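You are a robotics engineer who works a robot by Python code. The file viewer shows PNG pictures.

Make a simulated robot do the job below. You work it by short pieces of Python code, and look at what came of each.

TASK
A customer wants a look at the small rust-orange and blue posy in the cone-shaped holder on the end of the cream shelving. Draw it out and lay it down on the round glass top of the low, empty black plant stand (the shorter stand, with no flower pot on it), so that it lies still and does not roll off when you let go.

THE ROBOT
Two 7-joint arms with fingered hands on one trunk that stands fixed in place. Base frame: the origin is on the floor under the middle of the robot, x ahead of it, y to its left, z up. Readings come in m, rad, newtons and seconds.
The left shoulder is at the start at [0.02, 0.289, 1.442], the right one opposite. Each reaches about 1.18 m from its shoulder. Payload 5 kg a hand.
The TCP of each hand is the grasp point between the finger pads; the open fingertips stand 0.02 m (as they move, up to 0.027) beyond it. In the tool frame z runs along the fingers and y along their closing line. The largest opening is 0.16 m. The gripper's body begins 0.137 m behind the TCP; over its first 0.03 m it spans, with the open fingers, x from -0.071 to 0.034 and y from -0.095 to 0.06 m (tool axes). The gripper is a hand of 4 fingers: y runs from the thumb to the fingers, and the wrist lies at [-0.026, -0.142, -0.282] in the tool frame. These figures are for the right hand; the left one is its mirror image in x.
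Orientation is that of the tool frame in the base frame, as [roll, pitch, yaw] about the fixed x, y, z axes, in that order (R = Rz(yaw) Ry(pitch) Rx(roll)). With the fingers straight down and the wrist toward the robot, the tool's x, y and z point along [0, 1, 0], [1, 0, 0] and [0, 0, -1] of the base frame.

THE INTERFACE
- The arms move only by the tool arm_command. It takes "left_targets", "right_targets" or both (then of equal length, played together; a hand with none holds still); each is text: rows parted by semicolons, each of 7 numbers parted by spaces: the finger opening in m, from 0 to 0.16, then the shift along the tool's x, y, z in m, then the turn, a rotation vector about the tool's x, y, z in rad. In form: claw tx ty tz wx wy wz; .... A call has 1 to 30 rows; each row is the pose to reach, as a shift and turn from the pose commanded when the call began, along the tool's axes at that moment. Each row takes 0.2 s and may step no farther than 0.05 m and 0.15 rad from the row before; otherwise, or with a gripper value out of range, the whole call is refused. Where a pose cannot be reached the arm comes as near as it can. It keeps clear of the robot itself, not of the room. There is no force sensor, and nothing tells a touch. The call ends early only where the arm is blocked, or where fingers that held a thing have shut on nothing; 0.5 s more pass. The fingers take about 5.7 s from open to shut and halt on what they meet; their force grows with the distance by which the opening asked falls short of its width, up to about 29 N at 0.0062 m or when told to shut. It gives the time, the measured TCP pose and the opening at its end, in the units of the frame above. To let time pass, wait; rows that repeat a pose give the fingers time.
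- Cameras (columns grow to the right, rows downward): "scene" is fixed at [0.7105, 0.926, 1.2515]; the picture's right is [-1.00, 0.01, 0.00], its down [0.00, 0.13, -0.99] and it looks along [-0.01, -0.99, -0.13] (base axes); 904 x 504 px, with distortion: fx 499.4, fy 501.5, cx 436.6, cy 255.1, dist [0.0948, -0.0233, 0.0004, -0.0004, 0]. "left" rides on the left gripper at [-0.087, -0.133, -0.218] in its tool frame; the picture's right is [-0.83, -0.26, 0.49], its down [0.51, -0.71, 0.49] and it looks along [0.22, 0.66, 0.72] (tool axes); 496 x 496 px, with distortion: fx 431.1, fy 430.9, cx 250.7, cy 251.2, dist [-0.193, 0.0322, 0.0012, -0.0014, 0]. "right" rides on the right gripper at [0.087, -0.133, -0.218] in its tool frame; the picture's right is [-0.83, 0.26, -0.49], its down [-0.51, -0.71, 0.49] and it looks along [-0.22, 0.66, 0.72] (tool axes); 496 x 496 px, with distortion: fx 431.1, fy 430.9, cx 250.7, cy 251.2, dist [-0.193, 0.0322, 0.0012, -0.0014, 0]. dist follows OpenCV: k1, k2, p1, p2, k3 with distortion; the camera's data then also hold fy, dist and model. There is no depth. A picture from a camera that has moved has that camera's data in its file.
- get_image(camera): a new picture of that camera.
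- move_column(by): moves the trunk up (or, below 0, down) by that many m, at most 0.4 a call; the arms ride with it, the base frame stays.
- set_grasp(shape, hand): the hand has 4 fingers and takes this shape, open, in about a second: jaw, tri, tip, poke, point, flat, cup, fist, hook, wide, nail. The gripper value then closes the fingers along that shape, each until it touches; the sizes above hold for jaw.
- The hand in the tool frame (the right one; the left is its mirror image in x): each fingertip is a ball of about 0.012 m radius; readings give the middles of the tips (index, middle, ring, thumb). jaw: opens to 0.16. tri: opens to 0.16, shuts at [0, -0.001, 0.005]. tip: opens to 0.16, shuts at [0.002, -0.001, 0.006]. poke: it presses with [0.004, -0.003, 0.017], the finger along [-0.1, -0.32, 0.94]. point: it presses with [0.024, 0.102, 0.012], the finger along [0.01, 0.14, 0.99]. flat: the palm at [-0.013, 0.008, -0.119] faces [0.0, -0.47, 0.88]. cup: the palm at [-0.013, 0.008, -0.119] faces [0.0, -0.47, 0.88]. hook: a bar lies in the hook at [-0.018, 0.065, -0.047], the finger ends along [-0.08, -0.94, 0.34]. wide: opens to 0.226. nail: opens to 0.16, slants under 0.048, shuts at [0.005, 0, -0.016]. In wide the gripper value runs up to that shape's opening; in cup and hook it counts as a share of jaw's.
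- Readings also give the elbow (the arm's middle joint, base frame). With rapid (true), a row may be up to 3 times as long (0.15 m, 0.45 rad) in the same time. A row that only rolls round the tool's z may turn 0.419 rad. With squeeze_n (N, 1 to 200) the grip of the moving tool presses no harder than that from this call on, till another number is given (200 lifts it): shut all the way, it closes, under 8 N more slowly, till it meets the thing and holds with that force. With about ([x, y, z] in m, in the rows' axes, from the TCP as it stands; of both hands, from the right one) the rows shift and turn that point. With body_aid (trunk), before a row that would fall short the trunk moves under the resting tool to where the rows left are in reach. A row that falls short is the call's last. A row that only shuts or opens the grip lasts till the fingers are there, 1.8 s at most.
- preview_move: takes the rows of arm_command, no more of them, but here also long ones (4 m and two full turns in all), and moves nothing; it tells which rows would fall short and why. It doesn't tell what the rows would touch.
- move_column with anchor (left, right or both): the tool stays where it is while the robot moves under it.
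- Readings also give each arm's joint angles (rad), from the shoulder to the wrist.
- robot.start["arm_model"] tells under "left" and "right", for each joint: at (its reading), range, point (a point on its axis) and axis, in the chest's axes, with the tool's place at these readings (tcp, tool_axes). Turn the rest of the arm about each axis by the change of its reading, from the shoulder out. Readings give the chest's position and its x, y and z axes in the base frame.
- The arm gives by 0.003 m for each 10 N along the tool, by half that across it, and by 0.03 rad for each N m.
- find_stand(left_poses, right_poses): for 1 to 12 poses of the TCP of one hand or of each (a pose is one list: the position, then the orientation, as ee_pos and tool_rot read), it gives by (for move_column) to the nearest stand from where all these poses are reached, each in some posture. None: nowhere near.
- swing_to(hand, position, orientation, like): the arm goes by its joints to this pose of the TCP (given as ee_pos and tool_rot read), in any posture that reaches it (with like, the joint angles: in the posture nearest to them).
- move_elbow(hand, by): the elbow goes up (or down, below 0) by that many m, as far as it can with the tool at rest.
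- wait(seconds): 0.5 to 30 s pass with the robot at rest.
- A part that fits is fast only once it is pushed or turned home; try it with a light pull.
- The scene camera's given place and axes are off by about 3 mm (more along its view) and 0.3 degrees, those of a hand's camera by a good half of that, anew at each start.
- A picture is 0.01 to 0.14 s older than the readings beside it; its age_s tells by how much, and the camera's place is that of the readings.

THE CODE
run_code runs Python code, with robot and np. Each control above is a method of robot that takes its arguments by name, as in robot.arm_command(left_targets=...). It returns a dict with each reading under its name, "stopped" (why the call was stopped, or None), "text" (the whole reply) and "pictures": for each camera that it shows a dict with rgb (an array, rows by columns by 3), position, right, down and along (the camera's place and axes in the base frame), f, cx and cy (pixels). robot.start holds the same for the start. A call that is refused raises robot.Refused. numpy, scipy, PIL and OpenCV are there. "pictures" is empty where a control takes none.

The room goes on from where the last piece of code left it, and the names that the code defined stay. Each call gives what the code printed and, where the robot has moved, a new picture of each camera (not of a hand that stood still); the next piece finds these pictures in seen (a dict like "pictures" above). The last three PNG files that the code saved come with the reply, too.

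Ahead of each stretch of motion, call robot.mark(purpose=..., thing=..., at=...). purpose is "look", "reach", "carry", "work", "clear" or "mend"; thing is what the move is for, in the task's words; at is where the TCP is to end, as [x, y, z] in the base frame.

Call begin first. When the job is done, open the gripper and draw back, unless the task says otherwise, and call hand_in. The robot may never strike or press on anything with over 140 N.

Request:
begin()

```text
The code runs in /workdir/runs/start0.
time_s: 0.0
left_ee_pos: [0.6643, -0.0916, 1.4616]
left_tool_rot: [-3.141, 0.001, 1.572]
left_width: 0.1595
left_shape: jaw
left_fingertips: [[-0.011, 0.0909, 0.0049], [0.0189, 0.0917, 0.0059], [0.0478, 0.093, -0.0002], [0.0001, -0.0936, 0.0027]]
left_joint angles: [2.429, 0.11, 1.175, 1.503, 1.815, 1.222, -1.834]
left_elbow: [0.3204, 0.3041, 1.7738]
right_ee_pos: [0.4819, -0.5044, 1.473]
right_tool_rot: [-3.141, -0.001, 1.571]
right_width: 0.1595
right_shape: jaw
right_fingertips: [[0.0117, 0.0911, 0.0047], [-0.0186, 0.092, 0.0047], [-0.0477, 0.0925, 0.0001], [-0.0002, -0.093, 0.003]]
right_joint angles: [2.793, -0.386, -1.117, 2.061, -1.967, 1.157, 1.672]
right_elbow: [0.1807, -0.149, 1.8396]
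trunk travel left (down, up): [-0.444, 0.246]
chest position: [0.0088, -0.0017, 1.4408]
chest axes: [[1.0, -0.0002, -0.0063], [0.0002, 1.0, 0.0019], [0.0063, -0.0019, 1.0]]
at 0 s; pictures: scene, right, left
```

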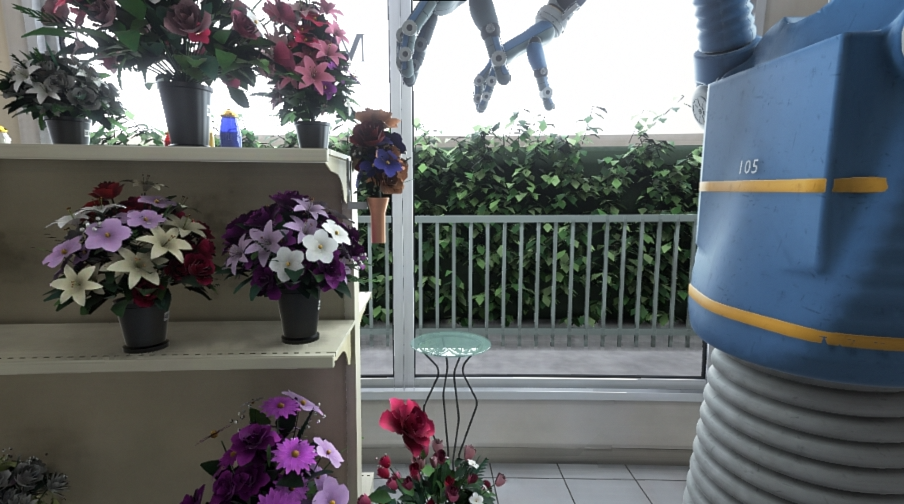

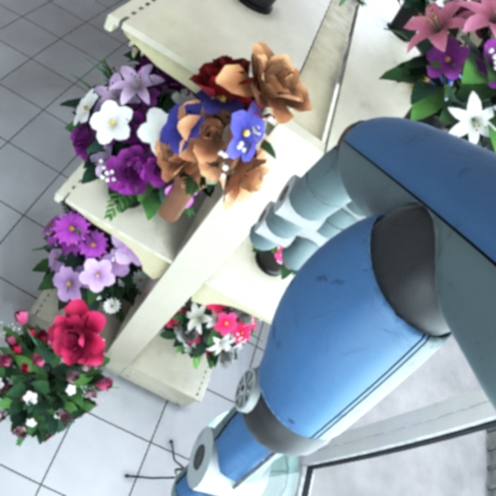

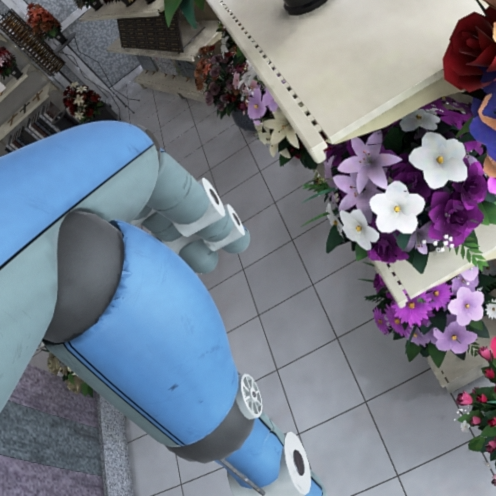

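```python
import numpy as np, cv2
from PIL import Image
S=robot.start
print({k:v for k,v in S.items() if k not in('pictures','text')})
for c,p in S['pictures'].items():
    print(c,{k:v for k,v in p.items() if k!='rgb'})
def crop(p,x0,y0,x1,y1,s,name):
    im=Image.fromarray(np.asarray(p['rgb']).astype(np.uint8)).crop((x0,y0,x1,y1)).resize((int((x1-x0)*s),int((y1-y0)*s)),Image.BICUBIC)
    im.save(name)
P0=S['pictures']
crop(P0['scene'],320,90,450,260,6,'a.png')
crop(P0['scene'],340,300,540,504,5,'b.png')
crop(P0['right'],120,20,340,260,4,'c.png')
```

```text
{'stopped': None, 'time_s': 0.0, 'left_ee_pos': [0.6643, -0.0916, 1.4616], 'left_tool_rot': [-3.141, 0.001, 1.572], 'left_width': 0.1595, 'left_shape': 'jaw', 'left_fingertips': [[-0.011, 0.0909, 0.0049], [0.0189, 0.0917, 0.0059], [0.0478, 0.093, -0.0002], [0.0001, -0.0936, 0.0027]], 'left_joint angles': [2.429, 0.11, 1.175, 1.503, 1.815, 1.222, -1.834], 'left_elbow': [0.3204, 0.3041, 1.7738], 'right_ee_pos': [0.4819, -0.5044, 1.473], 'right_tool_rot': [-3.141, -0.001, 1.571], 'right_width': 0.1595, 'right_shape': 'jaw', 'right_fingertips': [[0.0117, 0.0911, 0.0047], [-0.0186, 0.092, 0.0047], [-0.0477, 0.0925, 0.0001], [-0.0002, -0.093, 0.003]], 'right_joint angles': [2.793, -0.386, -1.117, 2.061, -1.967, 1.157, 1.672], 'right_elbow': [0.1807, -0.149, 1.8396], 'trunk travel left (down, up)': [-0.444, 0.246], 'chest position': [0.0088, -0.0017, 1.4408], 'chest axes': [[1.0, -0.0002, -0.0063], [0.0002, 1.0, 0.0019], [0.0063, -0.0019, 1.0]], 'arm_model': {'left': {'at': [2.4288, 0.11065, 1.1753, 1.50203, 1.81567, 1.22191, -1.83399], 'range': [[-1.15192, 2.96706], [-0.40143, 2.56563], [-2.56563, 2.56563], [0.03491, 2.51327], [-2.86234, 2.86234], [-2.00713, 2.00713], [-3.00197, 3.00197]], 'point': [[0.0109, 0.211, 0.0006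], [0.0109, 0.2918, 0.0005], [0.0975, 0.3068, 0.1018], [0.3119, 0.3101, 0.3325], [0.3865, 0.1962, 0.3434], [0.4996, -0.0586, 0.3102], [0.5332, -0.0587, 0.2667]], 'axis': [[0.0, -1.0, 0.0019], [-0.7607, 0.0012, 0.6491], [-0.6452, -0.1119, -0.7558], [0.6744, 0.3816, -0.6321], [-0.4027, 0.9076, 0.1184], [0.7639, 0.262, 0.5897], [-0.6115, 0.0022, 0.7912]], 'slides': [False, False, False, False, False, False, False], 'tcp': [0.6454, -0.0857, 0.0301], 'tool_axes': [[-0.0002, 1.0, -0.0029], [0.9999, 0.0002, 0.0122], [0.0122, -0.0029, -0.9999]]}, 'right': {'at': [2.79322, -0.38537, -1.11614, 2.06123, -1.96751, 1.15768, 1.67203], 'range': [[-1.15192, 2.96706], [-0.40143, 2.56563], [-2.56563, 2.56563], [0.03491, 2.51327], [-2.86234, 2.86234], [-2.00713, 2.00713], [-3.00197, 3.00197]], 'point': [[0.0109, -0.2055, 0.0014], [0.0109, -0.2863, 0.0015], [0.0526, -0.2357, 0.1186], [0.1682, -0.1463, 0.3976], [0.2283, -0.2688, 0.3929], [0.3177, -0.5248, 0.3203], [0.3513, -0.5249, 0.2768]], 'axis': [[0.0, -1.0, 0.0019], [0.9421, -0.0006, -0.3354], [0.3108, 0.3776, 0.8722], [0.791, 0.406, -0.4577], [0.3184, -0.912, -0.2587], [0.7874, 0.1025, 0.6078], [0.6112, -0.0022, -0.7914]], 'slides': [False, False, False, False, False, False, False], 'tcp': [0.4635, -0.4992, 0.04], 'tool_axes': [[0.0003, 1.0, -0.0026], [0.9999, -0.0002, 0.0119], [0.0119, -0.0027, -0.9999]]}}}
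scene {'position': array([0.7105, 0.926 , 1.2515]), 'right': array([-1.   ,  0.006,  0.   ]), 'down': array([ 8.000e-04,  1.333e-01, -9.911e-01]), 'along': array([-0.0059, -0.9911, -0.1333]), 'f': 499.4, 'cx': 436.6, 'cy': 255.1, 'fy': 501.5, 'dist': array([ 0.0948, -0.0233,  0.0004, -0.0004,  0.    ]), 'model': 'radial', 'age_s': 0.041}
right {'position': array([ 0.3485, -0.418 ,  1.6925]), 'right': array([ 0.2575, -0.8356,  0.4853]), 'down': array([-0.7101, -0.5042, -0.4915]), 'along': array([ 0.6554, -0.2181, -0.7232]), 'f': 431.1, 'cx': 250.7, 'cy': 251.2, 'fy': 430.9, 'dist': array([-0.193 ,  0.0322,  0.0012, -0.0014,  0.    ]), 'model': 'radial', 'age_s': 0.038}
left {'position': array([ 0.5304, -0.1787,  1.6812]), 'right': array([-0.2583, -0.8337, -0.4882]), 'down': array([-0.71  ,  0.5064, -0.4894]), 'along': array([ 0.6552,  0.2202, -0.7226]), 'f': 431.1, 'cx': 250.7, 'cy': 251.2, 'fy': 430.9, 'dist': array([-0.193 ,  0.0322,  0.0012, -0.0014,  0.    ]), 'model': 'radial', 'age_s': 0.032}
at 0 s; pictures: a.png, b.png, c.png
```

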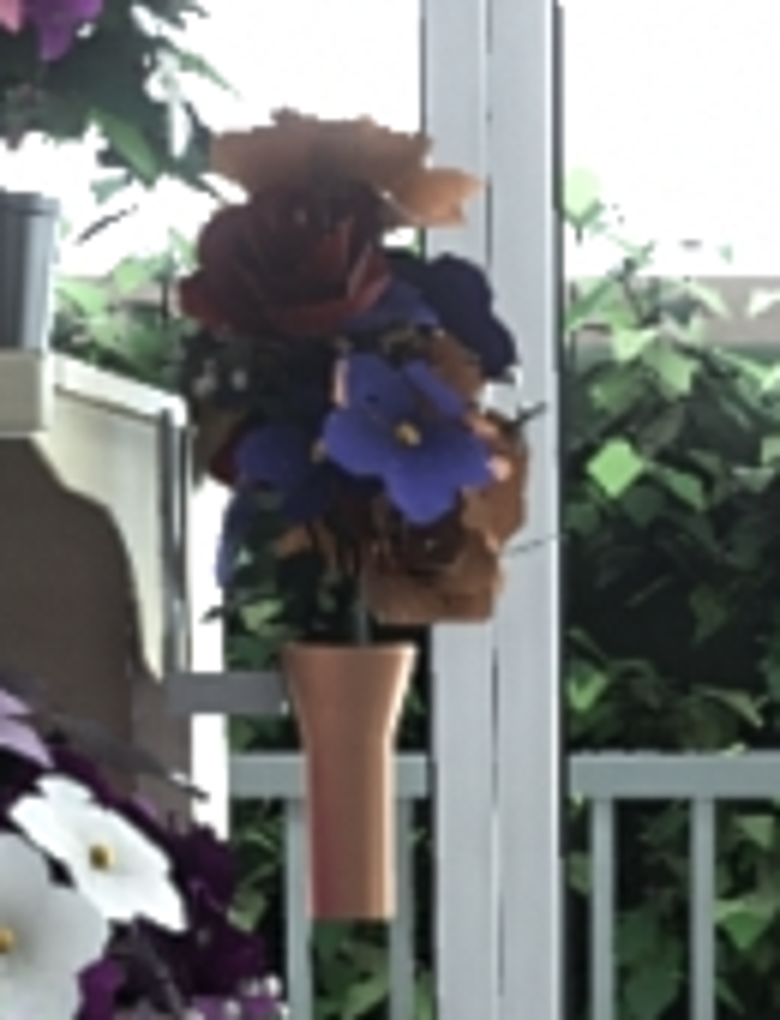

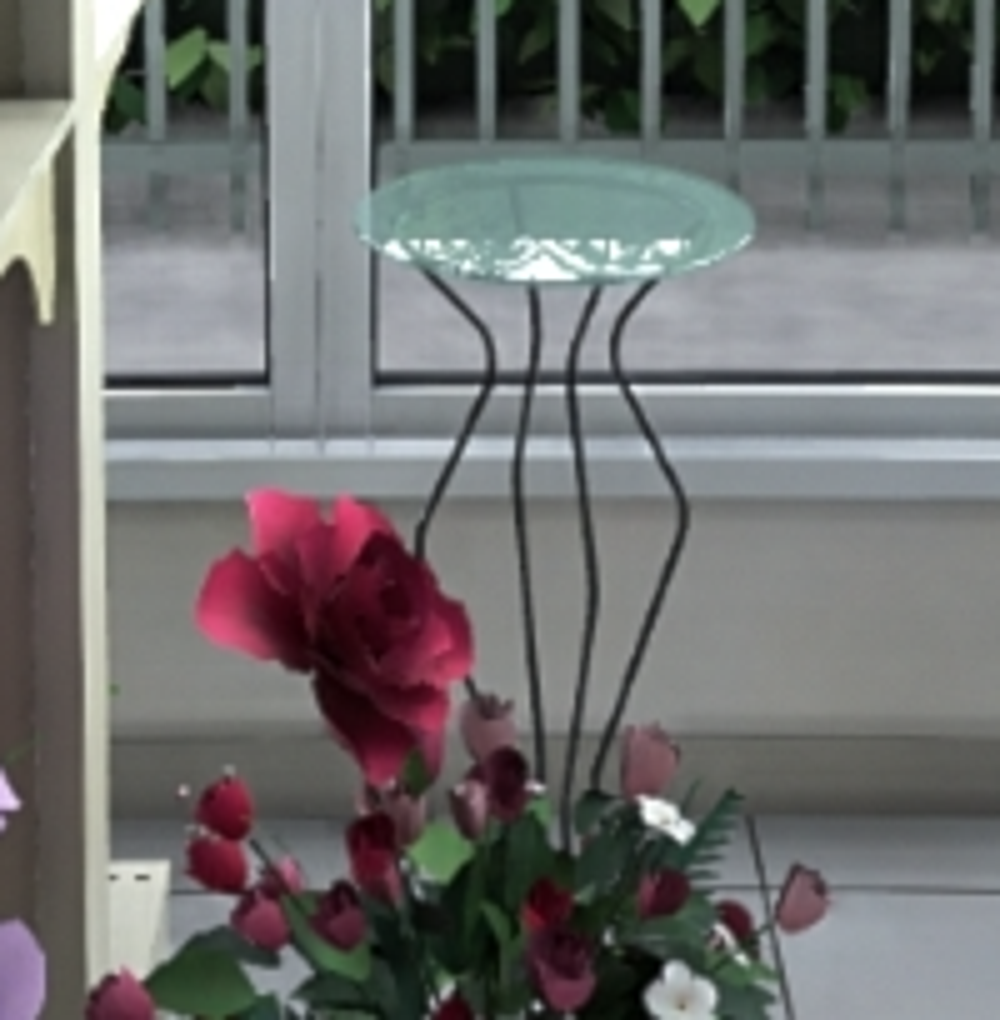

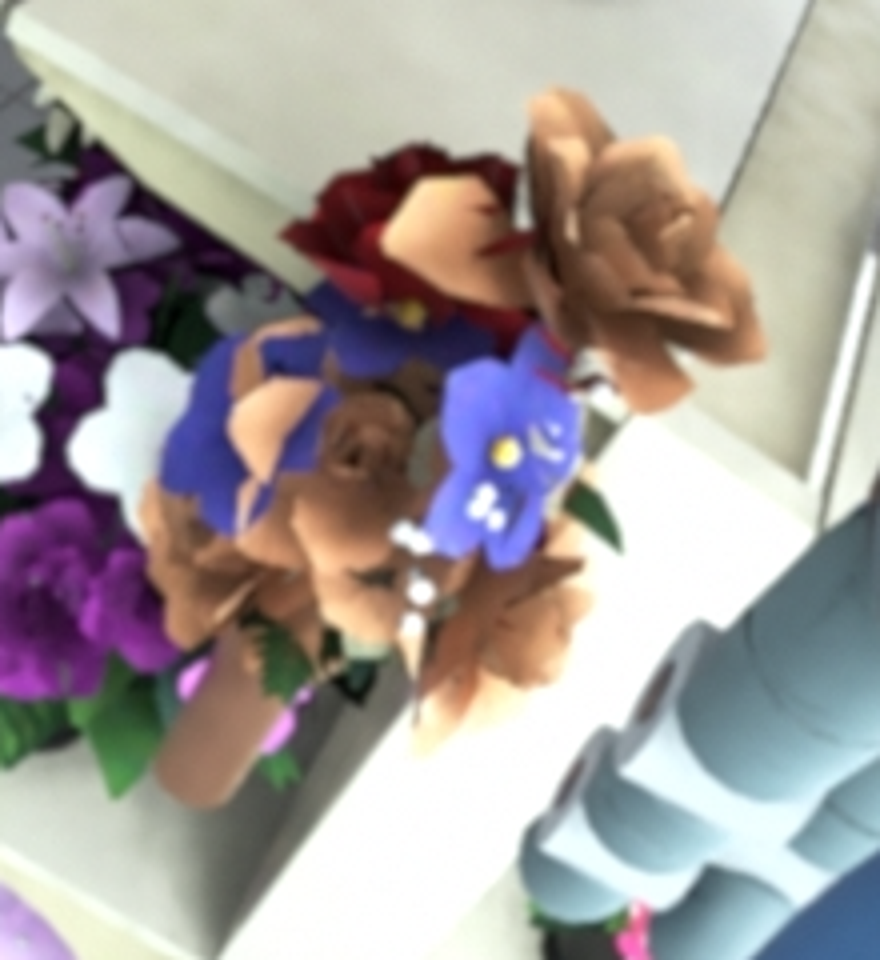

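```python
from scipy.spatial.transform import Rotation as Rot
def KD(p): return np.array([[p['f'],0,p['cx']],[0,p.get('fy',p['f']),p['cy']],[0,0,1.]]), np.array(p['dist'],float)
def Rc(p): return np.array([p['right'],p['down'],p['along']],float).T
def ray(p,u,v):
    K,D=KD(p)
    x=cv2.undistortPointsIter(np.array([[[u,v]]],float),K,D,None,None,(3,100,1e-9))[0,0]
    d=Rc(p)@np.array([x[0],x[1],1]); return np.array(p['position'],float),d/np.linalg.norm(d)
def proj(p,X):
    K,D=KD(p); X=np.atleast_2d(np.array(X,float))
    Xc=(X-np.array(p['position']))@Rc(p)
    return cv2.projectPoints(Xc,np.zeros(3),np.zeros(3),K,D)[0][:,0]
def tri(*obs):
    A=np.zeros((3,3));b=np.zeros(3);rs=[]
    for p,u,v in obs:
        o,d=ray(p,u,v);M=np.eye(3)-np.outer(d,d);A+=M;b+=M@o;rs.append((o,M))
    X=np.linalg.solve(A,b)
    return X.round(4),[round(float(np.linalg.norm(M@(X-o))),4) for o,M in rs]
def onz(p,u,v,z,ax=2):
    o,d=ray(p,u,v); return (o+d*(z-o[ax])/d[ax]).round(4)
sc,ri,le=P0['scene'],P0['right'],P0['left']
print('holder bottom',tri((sc,378.2,242.5),(ri,168.5,215)))
print('top rose',tri((sc,373,111),(ri,283,76)))
print('red rose',tri((sc,367,135),(ri,220,75),(le,475,52)))
print('white fl',tri((sc,321,246),(ri,112,122),(le,398,209)))
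print('shelf corner',tri((sc,327,149),(ri,107,18),(le,322,145)))
crop(ri,100,380,360,496,4,'a.png')
crop(le,300,0,496,260,4,'b.png')
crop(sc,200,0,600,300,3,'c.png')
```

```text
holder bottom (array([ 0.8595, -0.4293,  1.1021]), [0.0026, 0.0026])
top rose (array([ 0.8683, -0.4542,  1.4451]), [0.0068, 0.0068])
red rose (array([ 0.8784, -0.3873,  1.3822]), [0.002, 0.0018, 0.0024])
white fl (array([ 0.9693, -0.2535,  1.1136]), [0.0071, 0.0083, 0.0128])
shelf corner (array([ 0.9379, -0.1952,  1.3312]), [0.0054, 0.0078, 0.0081])
at 0 s; pictures: a.png, b.png, c.png
```

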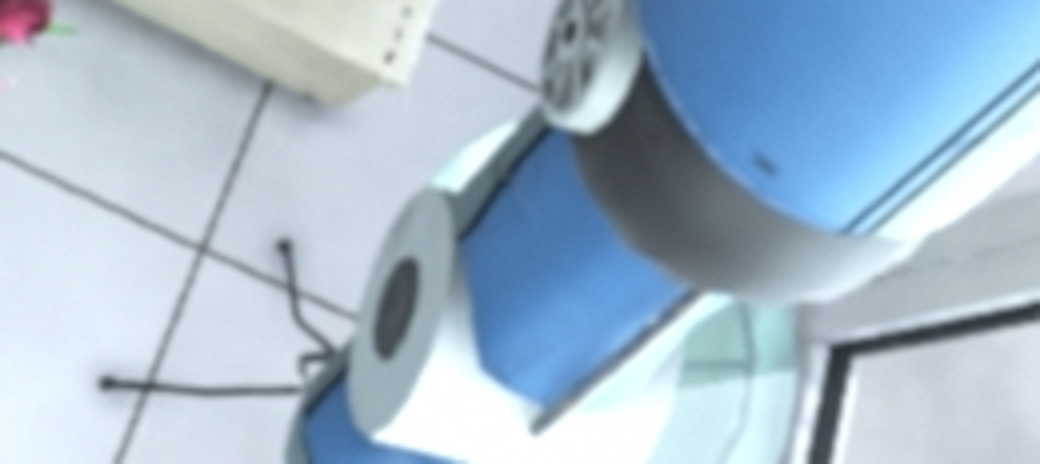

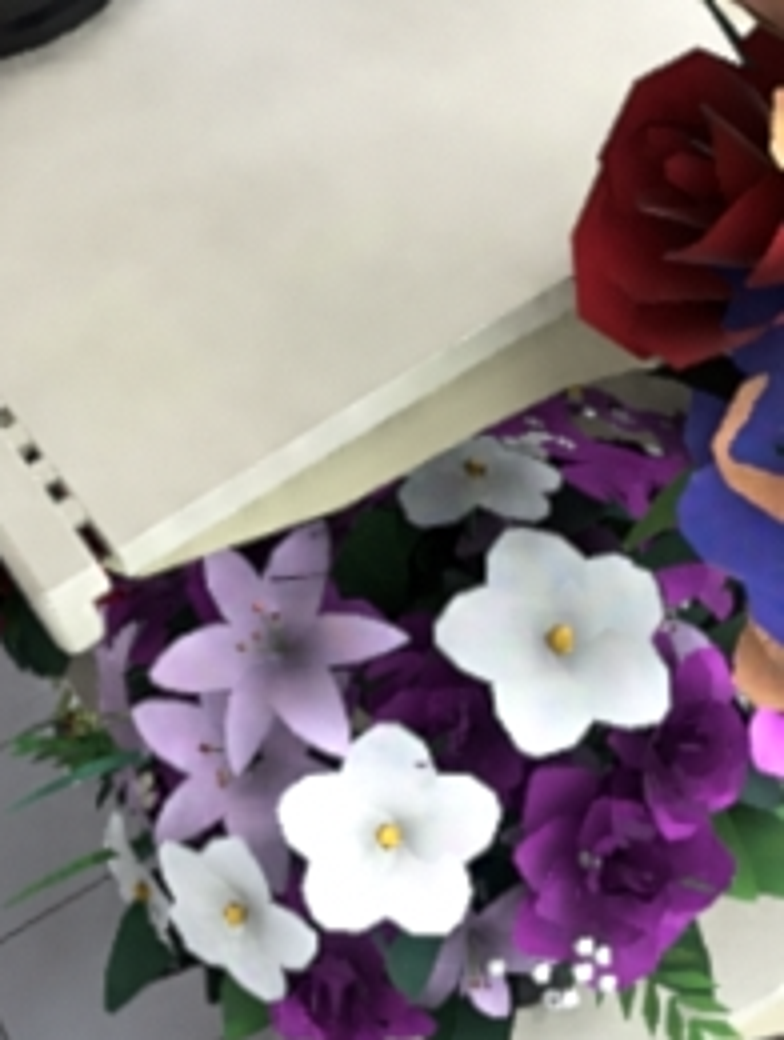

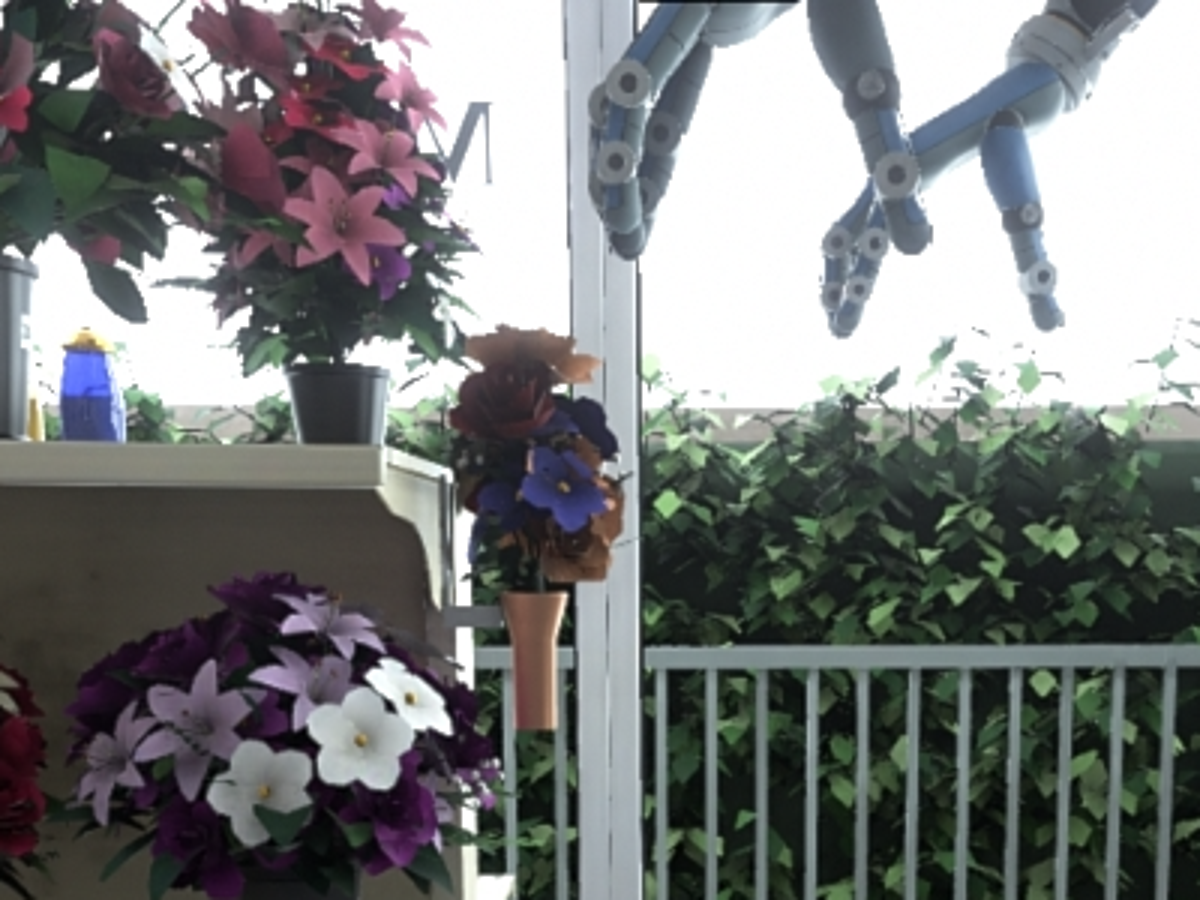

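```python
from scipy.optimize import least_squares
crop(sc,405,322,500,368,12,'a.png')
crop(ri,190,400,320,496,9,'b.png')
def toolR(r): return Rot.from_euler('xyz',r).as_matrix()
for h in('left','right'):
    T=np.array(S[h+'_ee_pos'])+np.array(S[h+'_fingertips'])@toolR(S[h+'_tool_rot']).T
    print(h,((proj(sc,T)-[200,0])+.5)*3)
for u,v in[(367,197.5),(389,197.5),(378,197.5),(378,242.5),(378,108),(350,140),(408,165),(378,193),(349,205),(358,205)]:
    print(u,v,onz(sc,u,v,-0.43,1))
print('big red rose',tri((sc,412,422),(ri,77,333)))
```

```text
left [[633.52822371 244.87869383]
 [630.19680693 236.61036326]
 [625.77945842 215.87020513]
 [917.77337144 237.25946161]]
right [[ 852.67830842  321.97368294]
 [ 848.46582843  327.23810422]
 [ 845.04635705  327.01005313]
 [1052.52429517  320.6124727 ]]
367 197.5 [ 0.8895 -0.43    1.2248]
389 197.5 [ 0.8305 -0.43    1.225 ]
378 197.5 [ 0.86   -0.43    1.2249]
378 242.5 [ 0.8621 -0.43    1.1038]
378 108 [ 0.8554 -0.43    1.4553]
350 140 [ 0.9306 -0.43    1.3742]
408 165 [ 0.7786 -0.43    1.3105]
378 193 [ 0.8598 -0.43    1.2368]
349 205 [ 0.9381 -0.43    1.2048]
358 205 [ 0.914  -0.43    1.2048]
big red rose (array([ 0.7731, -0.3836,  0.6176]), [0.0034, 0.0034])
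at 0 s; pictures: a.png, b.png
```

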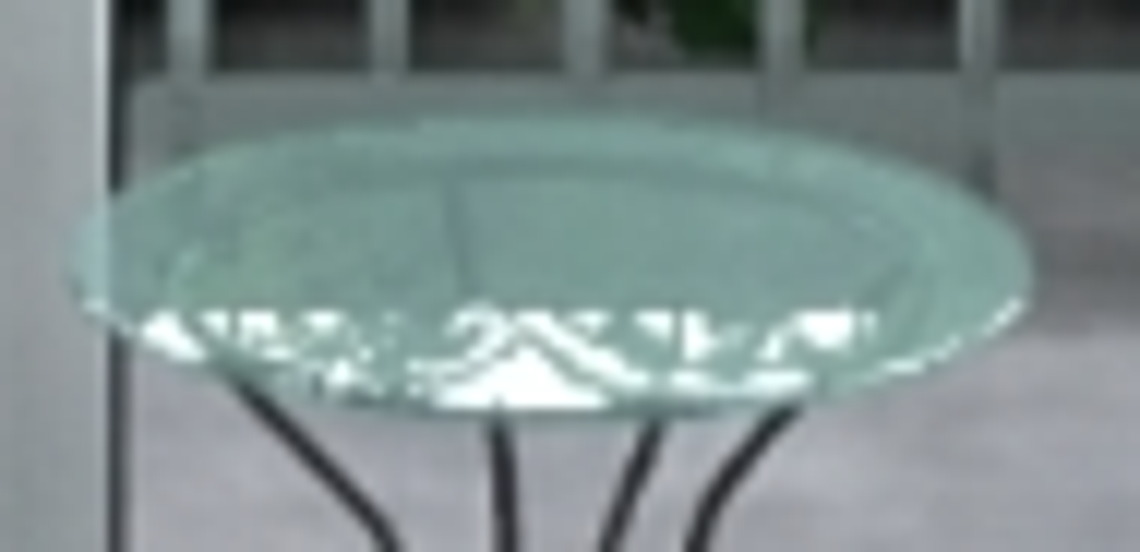

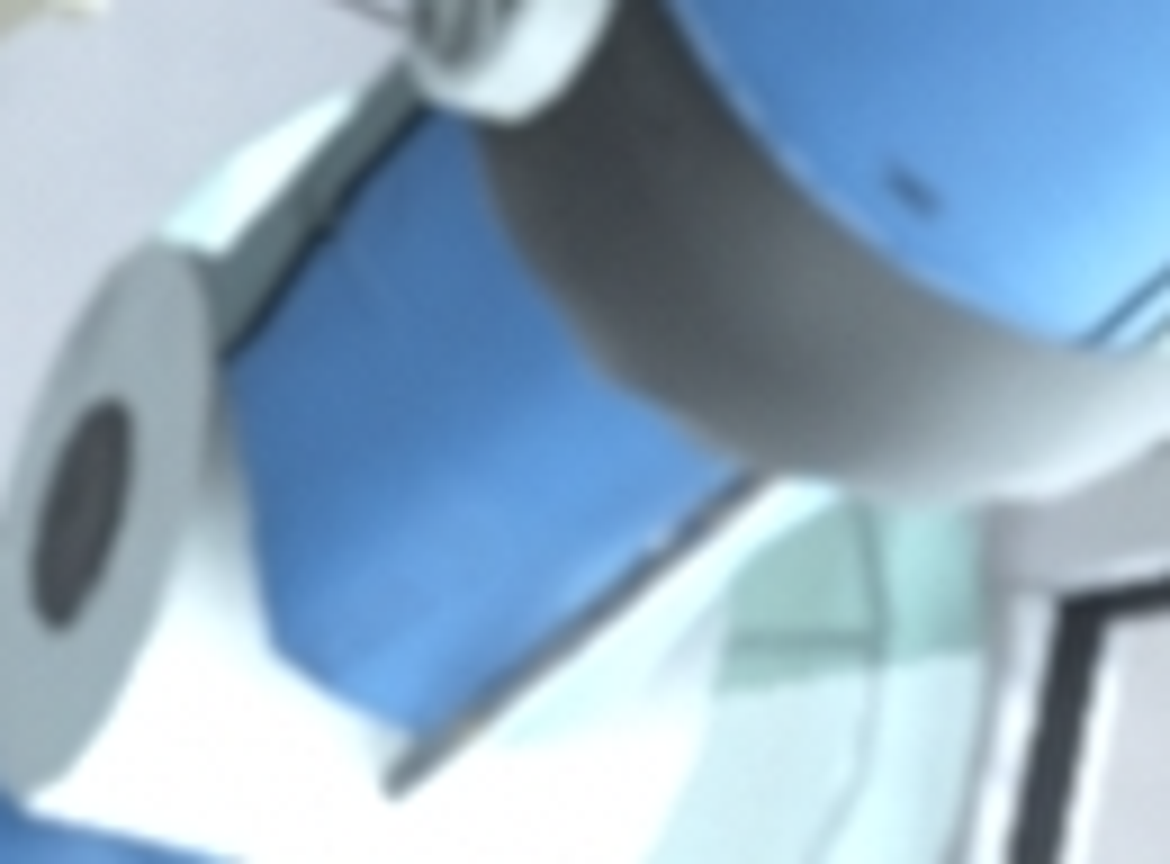

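```python
def px(x0,y0,s,pts): return [(x0+u/s-.5,y0+v/s-.5) for u,v in pts]
gs=px(405,322,12,[(66,268),(1034,270),(550,114),(550,415),(200,164),(900,165),(300,137),(800,138),(200,360),(900,368),(1000,325),(100,315)])
gr=px(190,400,9,[(162,230),(250,147),(345,92),(980,520),(985,650),(965,800)])
def fitc(obs,x0):
    def f(x):
        return [np.linalg.norm((lambda o,d:o+d*(x[2]-o[2])/d[2])(*ray(p,u,v))[:2]-x[:2])-x[3] for p,l in obs for u,v in l]
    r=least_squares(f,x0); return r.x.round(4),r.fun.round(4)
print(fitc([(sc,gs),(ri,gr)],[.65,-.8,.7,.14]))
print(onz(ri,126,476,0),onz(ri,170.5,441,0))
# window / wall
for u,v in[(308,466),(496,432)]: print(ray(ri,u,v))
print(onz(sc,600,463,0))
```

```text
(array([ 0.6466, -0.9197,  0.6687,  0.152 ]), array([ 0.0021, -0.0001,  0.0019,  0.0016, -0.0028, -0.0001, -0.0013,
        0.0012, -0.0015, -0.0019,  0.0002,  0.0015,  0.0002, -0.0005,
       -0.0002,  0.001 , -0.0011, -0.0001]))
[ 0.6083 -0.7731  0.    ] [ 0.7995 -0.8849  0.    ]
(array([ 0.3485, -0.418 ,  1.6925]), array([ 0.27915181, -0.52788869, -0.80212705]))
(array([ 0.3485, -0.418 ,  1.6925]), array([ 0.38068006, -0.77523745, -0.50407299]))
[-0.0511 -1.2634  0.    ]
at 0 s; pictures: none, as the robot has not moved
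```

```python
def avg(cam,n=6):
    ps=[robot.get_image(camera=cam)['pictures'][cam] for i in range(n)]
    p=dict(ps[-1]); p['rgb']=np.mean([np.asarray(q['rgb'],float) for q in ps],0); return p
def gam(p,g):
    q=dict(p); q['rgb']=255*(np.asarray(p['rgb'],float)/255)**g; return q
sc0=avg('scene',8); ri0=avg('right',4)
crop(gam(sc0,.5),340,135,420,215,13,'a.png')
crop(gam(ri0,.7),145,100,285,230,8,'b.png')
```

```text
at 0 s; pictures: a.png, b.png
```

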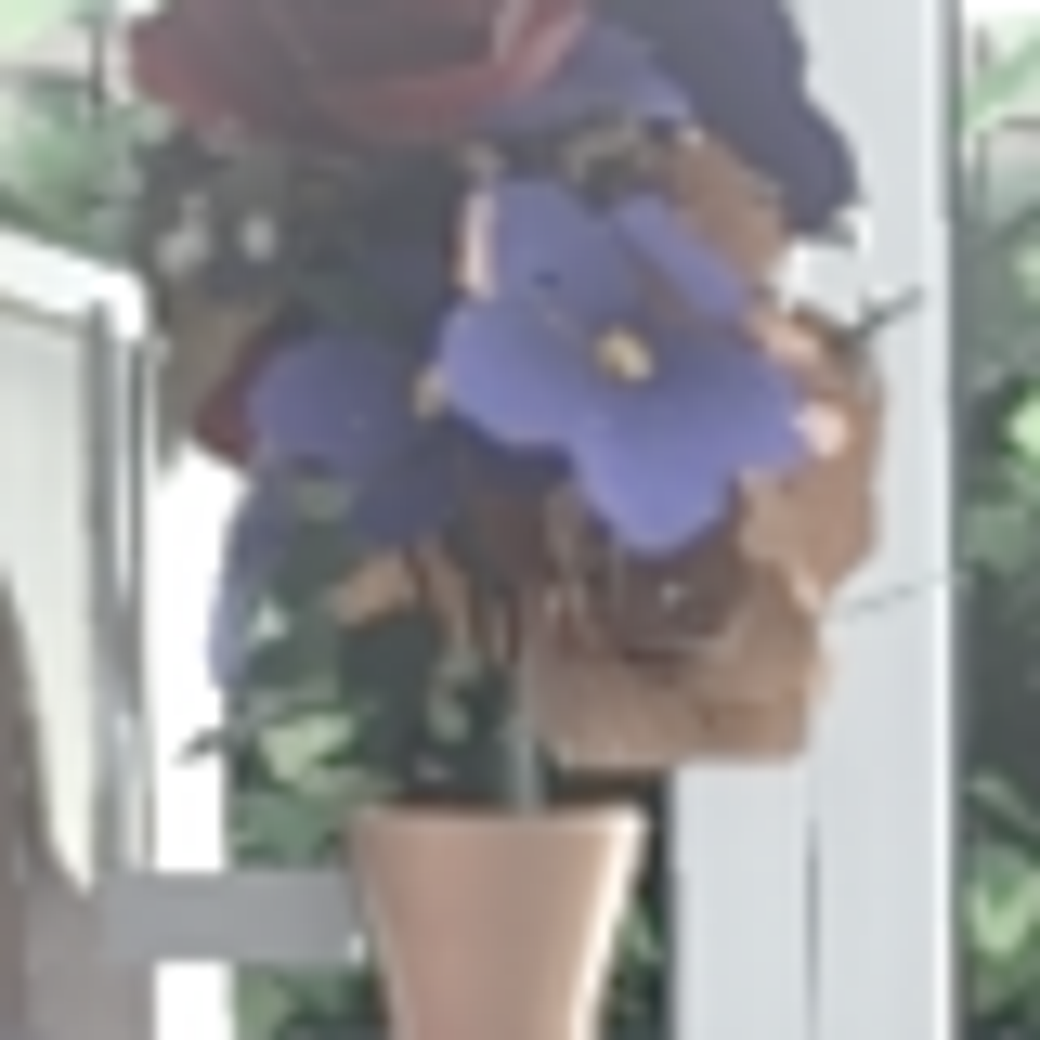

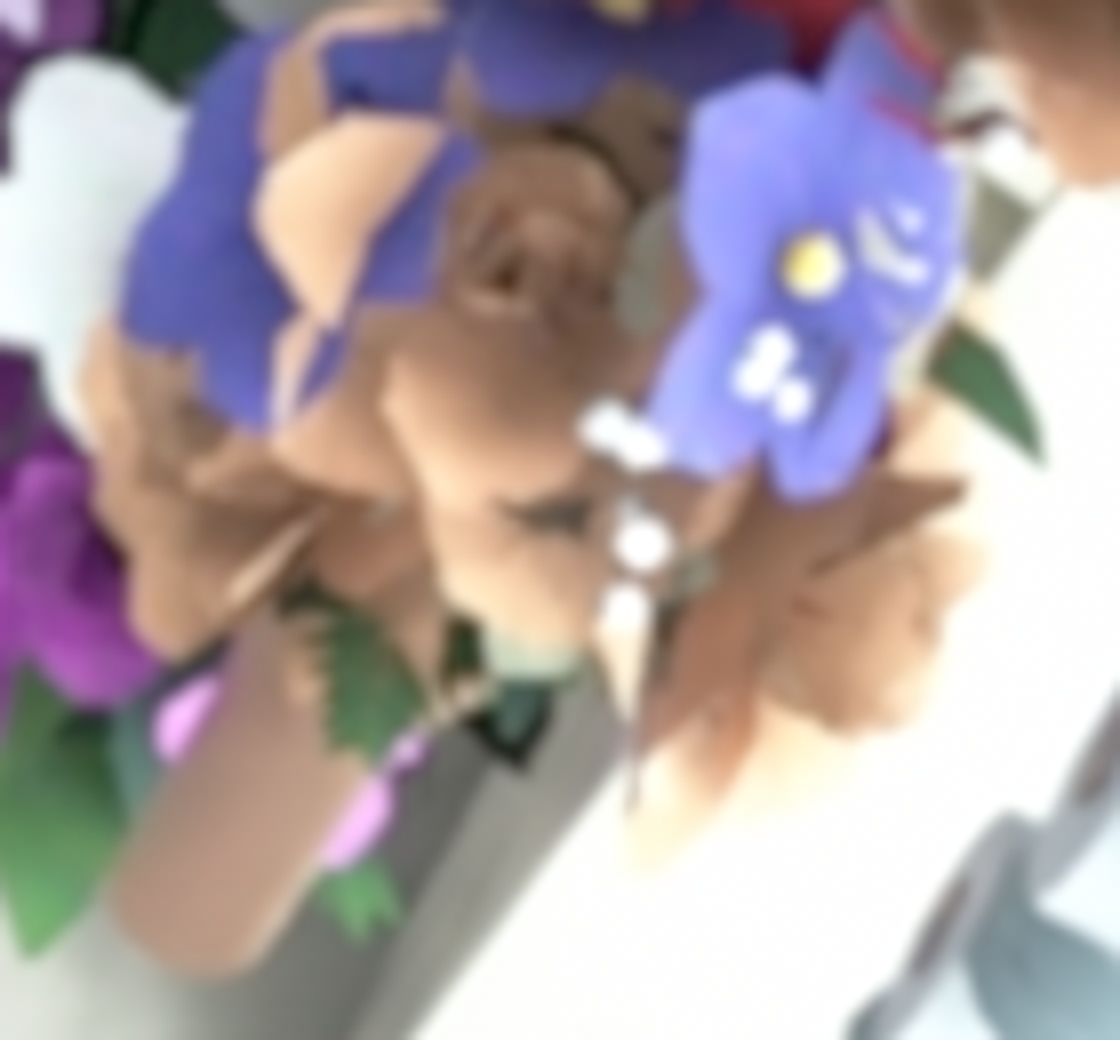

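```python
from scipy.spatial.transform import Slerp
def Rside(a,pitch=0):
    a=np.radians(a); z=np.array([np.cos(a),np.sin(a),0]); x=np.array([0,0,1.]); R=np.array([x,np.cross(z,x),z]).T
    return R@Rot.from_rotvec([0,np.radians(pitch),0]).as_matrix()
def eul(R): return Rot.from_matrix(R).as_euler('xyz')
cur=dict(p=np.array(S['right_ee_pos']),R=toolR(S['right_tool_rot']),w=.16)
def rows(path,base=None):
    b=base or cur; out=[]
    for w,p,R in path:
        t=b['R'].T@(np.array(p)-b['p']); r=Rot.from_matrix(b['R'].T@R).as_rotvec()
        out.append(' '.join('%.5f'%v for v in[w,*t,*r]))
    return '; '.join(out)
def seg(p0,R0,p1,R1,n,w0,w1,ease=True):
    sl=Slerp([0,1],Rot.from_matrix([R0,R1])); o=[]
    for i in range(1,n+1):
        s=i/n; e=(.5*s+.5*(3*s*s-2*s**3)) if ease else s
        o.append((w0+(w1-w0)*s,np.array(p0)+(np.array(p1)-p0)*e,sl(min(e,1)).as_matrix()))
    return o
AM=S['arm_model']['right']
def fk(q,chest=np.array(S['chest position']),CA=np.array(S['chest axes']).T):
    R=np.eye(3);t=np.zeros(3);pts=[]
    for i in range(7):
        pt=np.array(AM['point'][i]); pts.append(chest+CA@(R@pt+t))
        Ri=Rot.from_rotvec(np.array(AM['axis'][i])*(q[i]-AM['at'][i])).as_matrix()
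        t=t+R@(pt-Ri@pt); R=R@Ri
    return chest+CA@(R@np.array(AM['tcp'])+t),CA@R@np.array(AM['tool_axes']).T,np.array(pts)
print(fk(S['right_joint angles']))
stem=np.array([.86,-.43,1.262])
for a in(0,20,35):
    R1=Rside(a); pre=stem-R1[:,2]*.15
    path=seg(cur['p'],cur['R'],pre,R1,20,.16,.08)+seg(pre,R1,stem,R1,4,.08,.08)+seg(stem,R1,stem+[0,0,.15],R1,4,.08,.08)
    print(a,robot.preview_move(right_targets=rows(path))['text'])
```

```text
(array([ 0.47256931, -0.50149986,  1.47732069]), array([[ 0.00143212,  0.99996974,  0.0063293 ],
       [ 1.00000191, -0.0013614 , -0.00224846],
       [-0.00214152,  0.00633217, -0.99997355]]), array([[ 0.01966772, -0.20720484,  1.44174088],
       [ 0.01965218, -0.28800503,  1.44168736],
       [ 0.06211492, -0.2375575 ,  1.5585816 ],
       [ 0.17950918, -0.14853277,  1.83695845],
       [ 0.23950372, -0.271067  ,  1.83178699],
       [ 0.32830019, -0.52706178,  1.75842247],
       [ 0.36165798, -0.52718038,  1.71473507]]))
0 every row is in reach
right fingertips at the last pose, as now bent (base frame): [[0.863, -0.52, 1.425], [0.865, -0.521, 1.395], [0.859, -0.522, 1.366], [0.862, -0.336, 1.413]]
20 every row is in reach
right fingertips at the last pose, as now bent (base frame): [[0.894, -0.513, 1.425], [0.896, -0.513, 1.395], [0.89, -0.516, 1.366], [0.83, -0.341, 1.413]]
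35 every row is in reach
right fingertips at the last pose, as now bent (base frame): [[0.915, -0.501, 1.425], [0.916, -0.501, 1.395], [0.912, -0.505, 1.366], [0.808, -0.351, 1.413]]
at 0 s; pictures: scene
```

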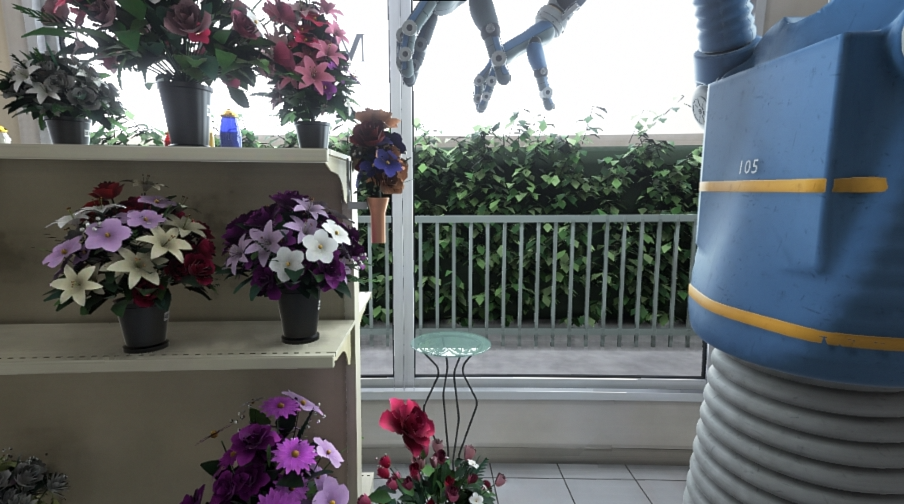

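```python
def show(r):
    print({k:v for k,v in r.items() if k.startswith('right') or k in('stopped','time_s','chest position','left_ee_pos')})
def go(path,**k):
    global last
    r=robot.arm_command(right_targets=rows(path),**k); last=r
    if r['stopped'] is None: cur.update(w=path[-1][0],p=np.array(path[-1][1]),R=path[-1][2])
    else: print(r['text'])
    show(r); print('err',(np.array(r['right_ee_pos'])-path[-1][1]).round(4),Rot.from_matrix(path[-1][2].T@toolR(r['right_tool_rot'])).as_rotvec().round(3))
    return r
R1=Rside(20); pre=np.array([.86,-.43,1.25])-R1[:,2]*.16
robot.mark(purpose='reach',thing='rust-orange and blue posy',at=pre.round(3).tolist())
r=robot.set_grasp(shape='tri',hand='right'); show(r)
r=go(seg(cur['p'],cur['R'],pre,R1,18,.16,.07))
```

```text
{'stopped': None, 'time_s': 0.9, 'left_ee_pos': [0.6641, -0.09, 1.462], 'right_ee_pos': [0.4811, -0.5055, 1.4729], 'right_tool_rot': [-3.139, -0.001, 1.57], 'right_width': 0.158, 'right_shape': 'tri', 'right_fingertips': [[0.0147, 0.0905, 0.0052], [-0.016, 0.0924, 0.0059], [-0.0446, -0.0109, -0.0848], [-0.0002, -0.093, 0.003]], 'right_joint angles': [2.793, -0.387, -1.117, 2.061, -1.969, 1.159, 1.674], 'right_elbow': [0.1788, -0.1492, 1.8387], 'chest position': [0.0087, -0.0017, 1.4408]}
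{'stopped': None, 'time_s': 5.8, 'left_ee_pos': [0.6643, -0.09, 1.4615], 'right_ee_pos': [0.7081, -0.4838, 1.2518], 'right_tool_rot': [-1.274, -1.57, -1.523], 'right_width': 0.0693, 'right_shape': 'tri', 'right_fingertips': [[0.0151, 0.0473, 0.0071], [-0.0146, 0.0475, 0.0067], [-0.045, -0.012, -0.0866], [-0.0003, -0.0486, 0.0048]], 'right_joint angles': [2.176, 0.466, -0.143, 2.208, -0.168, 1.651, 1.419], 'right_elbow': [0.3632, -0.4939, 1.642], "right joints allow a turn about the tool's z of": [4.538, -0.524], 'chest position': [0.0107, -0.0045, 1.4404]}
err [-0.0015  0.0009  0.0018] [-0.004  0.     0.001]
at 6 s; pictures: scene, right
```

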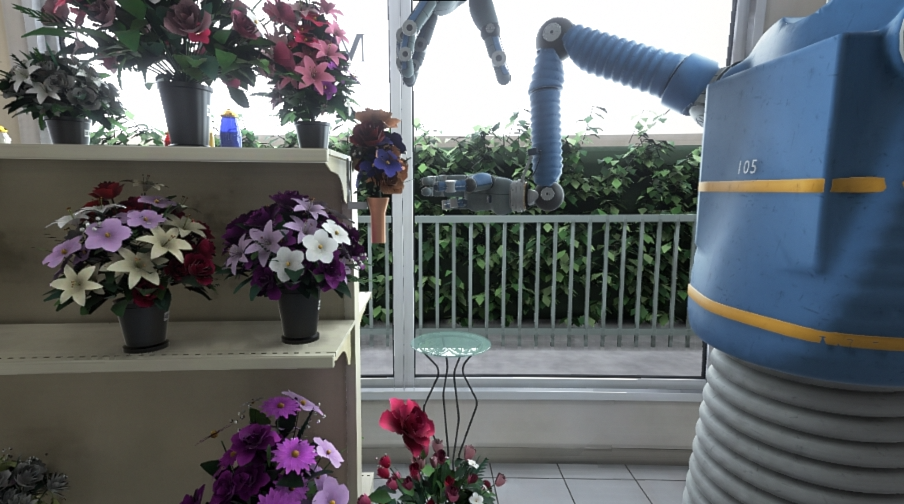

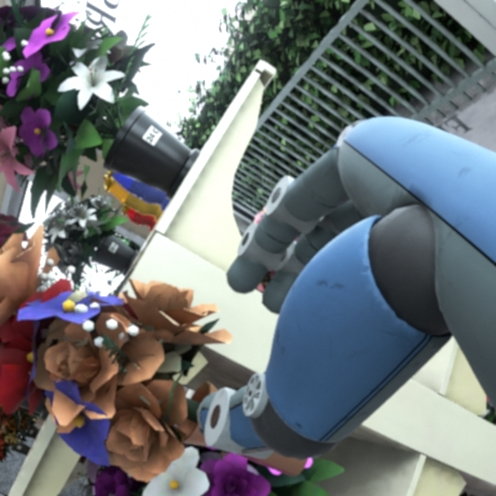

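```python
ri1=avg('right',5); sc1=avg('scene',4)
def virt(p,target,f=2500,W=1000,H=1000,up=(0,0,1)):
    o=np.array(p['position'],float); a=np.array(target)-o; a/=np.linalg.norm(a)
    r=np.cross(a,up); r/=np.linalg.norm(r); d=np.cross(a,r)
    u,v=np.meshgrid(np.arange(W),np.arange(H))
    D=a+((u-W/2)/f)[...,None]*r+((v-H/2)/f)[...,None]*d
    m=proj(p,o+D.reshape(-1,3)).reshape(H,W,2).astype(np.float32)
    im=cv2.remap(np.asarray(p['rgb'],np.float32),m[...,0],m[...,1],cv2.INTER_CUBIC).clip(0,255)
    return dict(rgb=im,position=o,right=r,down=d,along=a,f=f,fy=f,cx=W/2,cy=H/2,dist=np.zeros(5))
def save(p,name,pts=None,col=(0,255,255)):
    im=np.ascontiguousarray(np.asarray(p['rgb']).clip(0,255).astype(np.uint8))
    if pts is not None:
        for u,v in proj(p,pts): cv2.circle(im,(int(round(u)),int(round(v))),2,col,-1)
    Image.fromarray(im).save(name)
def circ(c,r,n=36): return [[c[0]+r*np.cos(t),c[1]+r*np.sin(t),c[2]] for t in np.linspace(0,2*np.pi,n,endpoint=False)]
v1=virt(ri1,[.86,-.43,1.27],f=1000)
save(gam(v1,.7),'a.png')
v2=virt(ri1,[.86,-.43,1.26],f=2200)
save(gam(v2,.6),'b.png',circ([.86,-.43,1.225],.03)+[[.86,-.43,z] for z in np.arange(1.23,1.33,.01)])
crop(gam(sc1,.6),340,100,580,260,5,'c.png')
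print(ri1['position'])
```

```text
[ 0.4575 -0.4333  1.3386]
at 6 s; pictures: a.png, b.png, c.png
```

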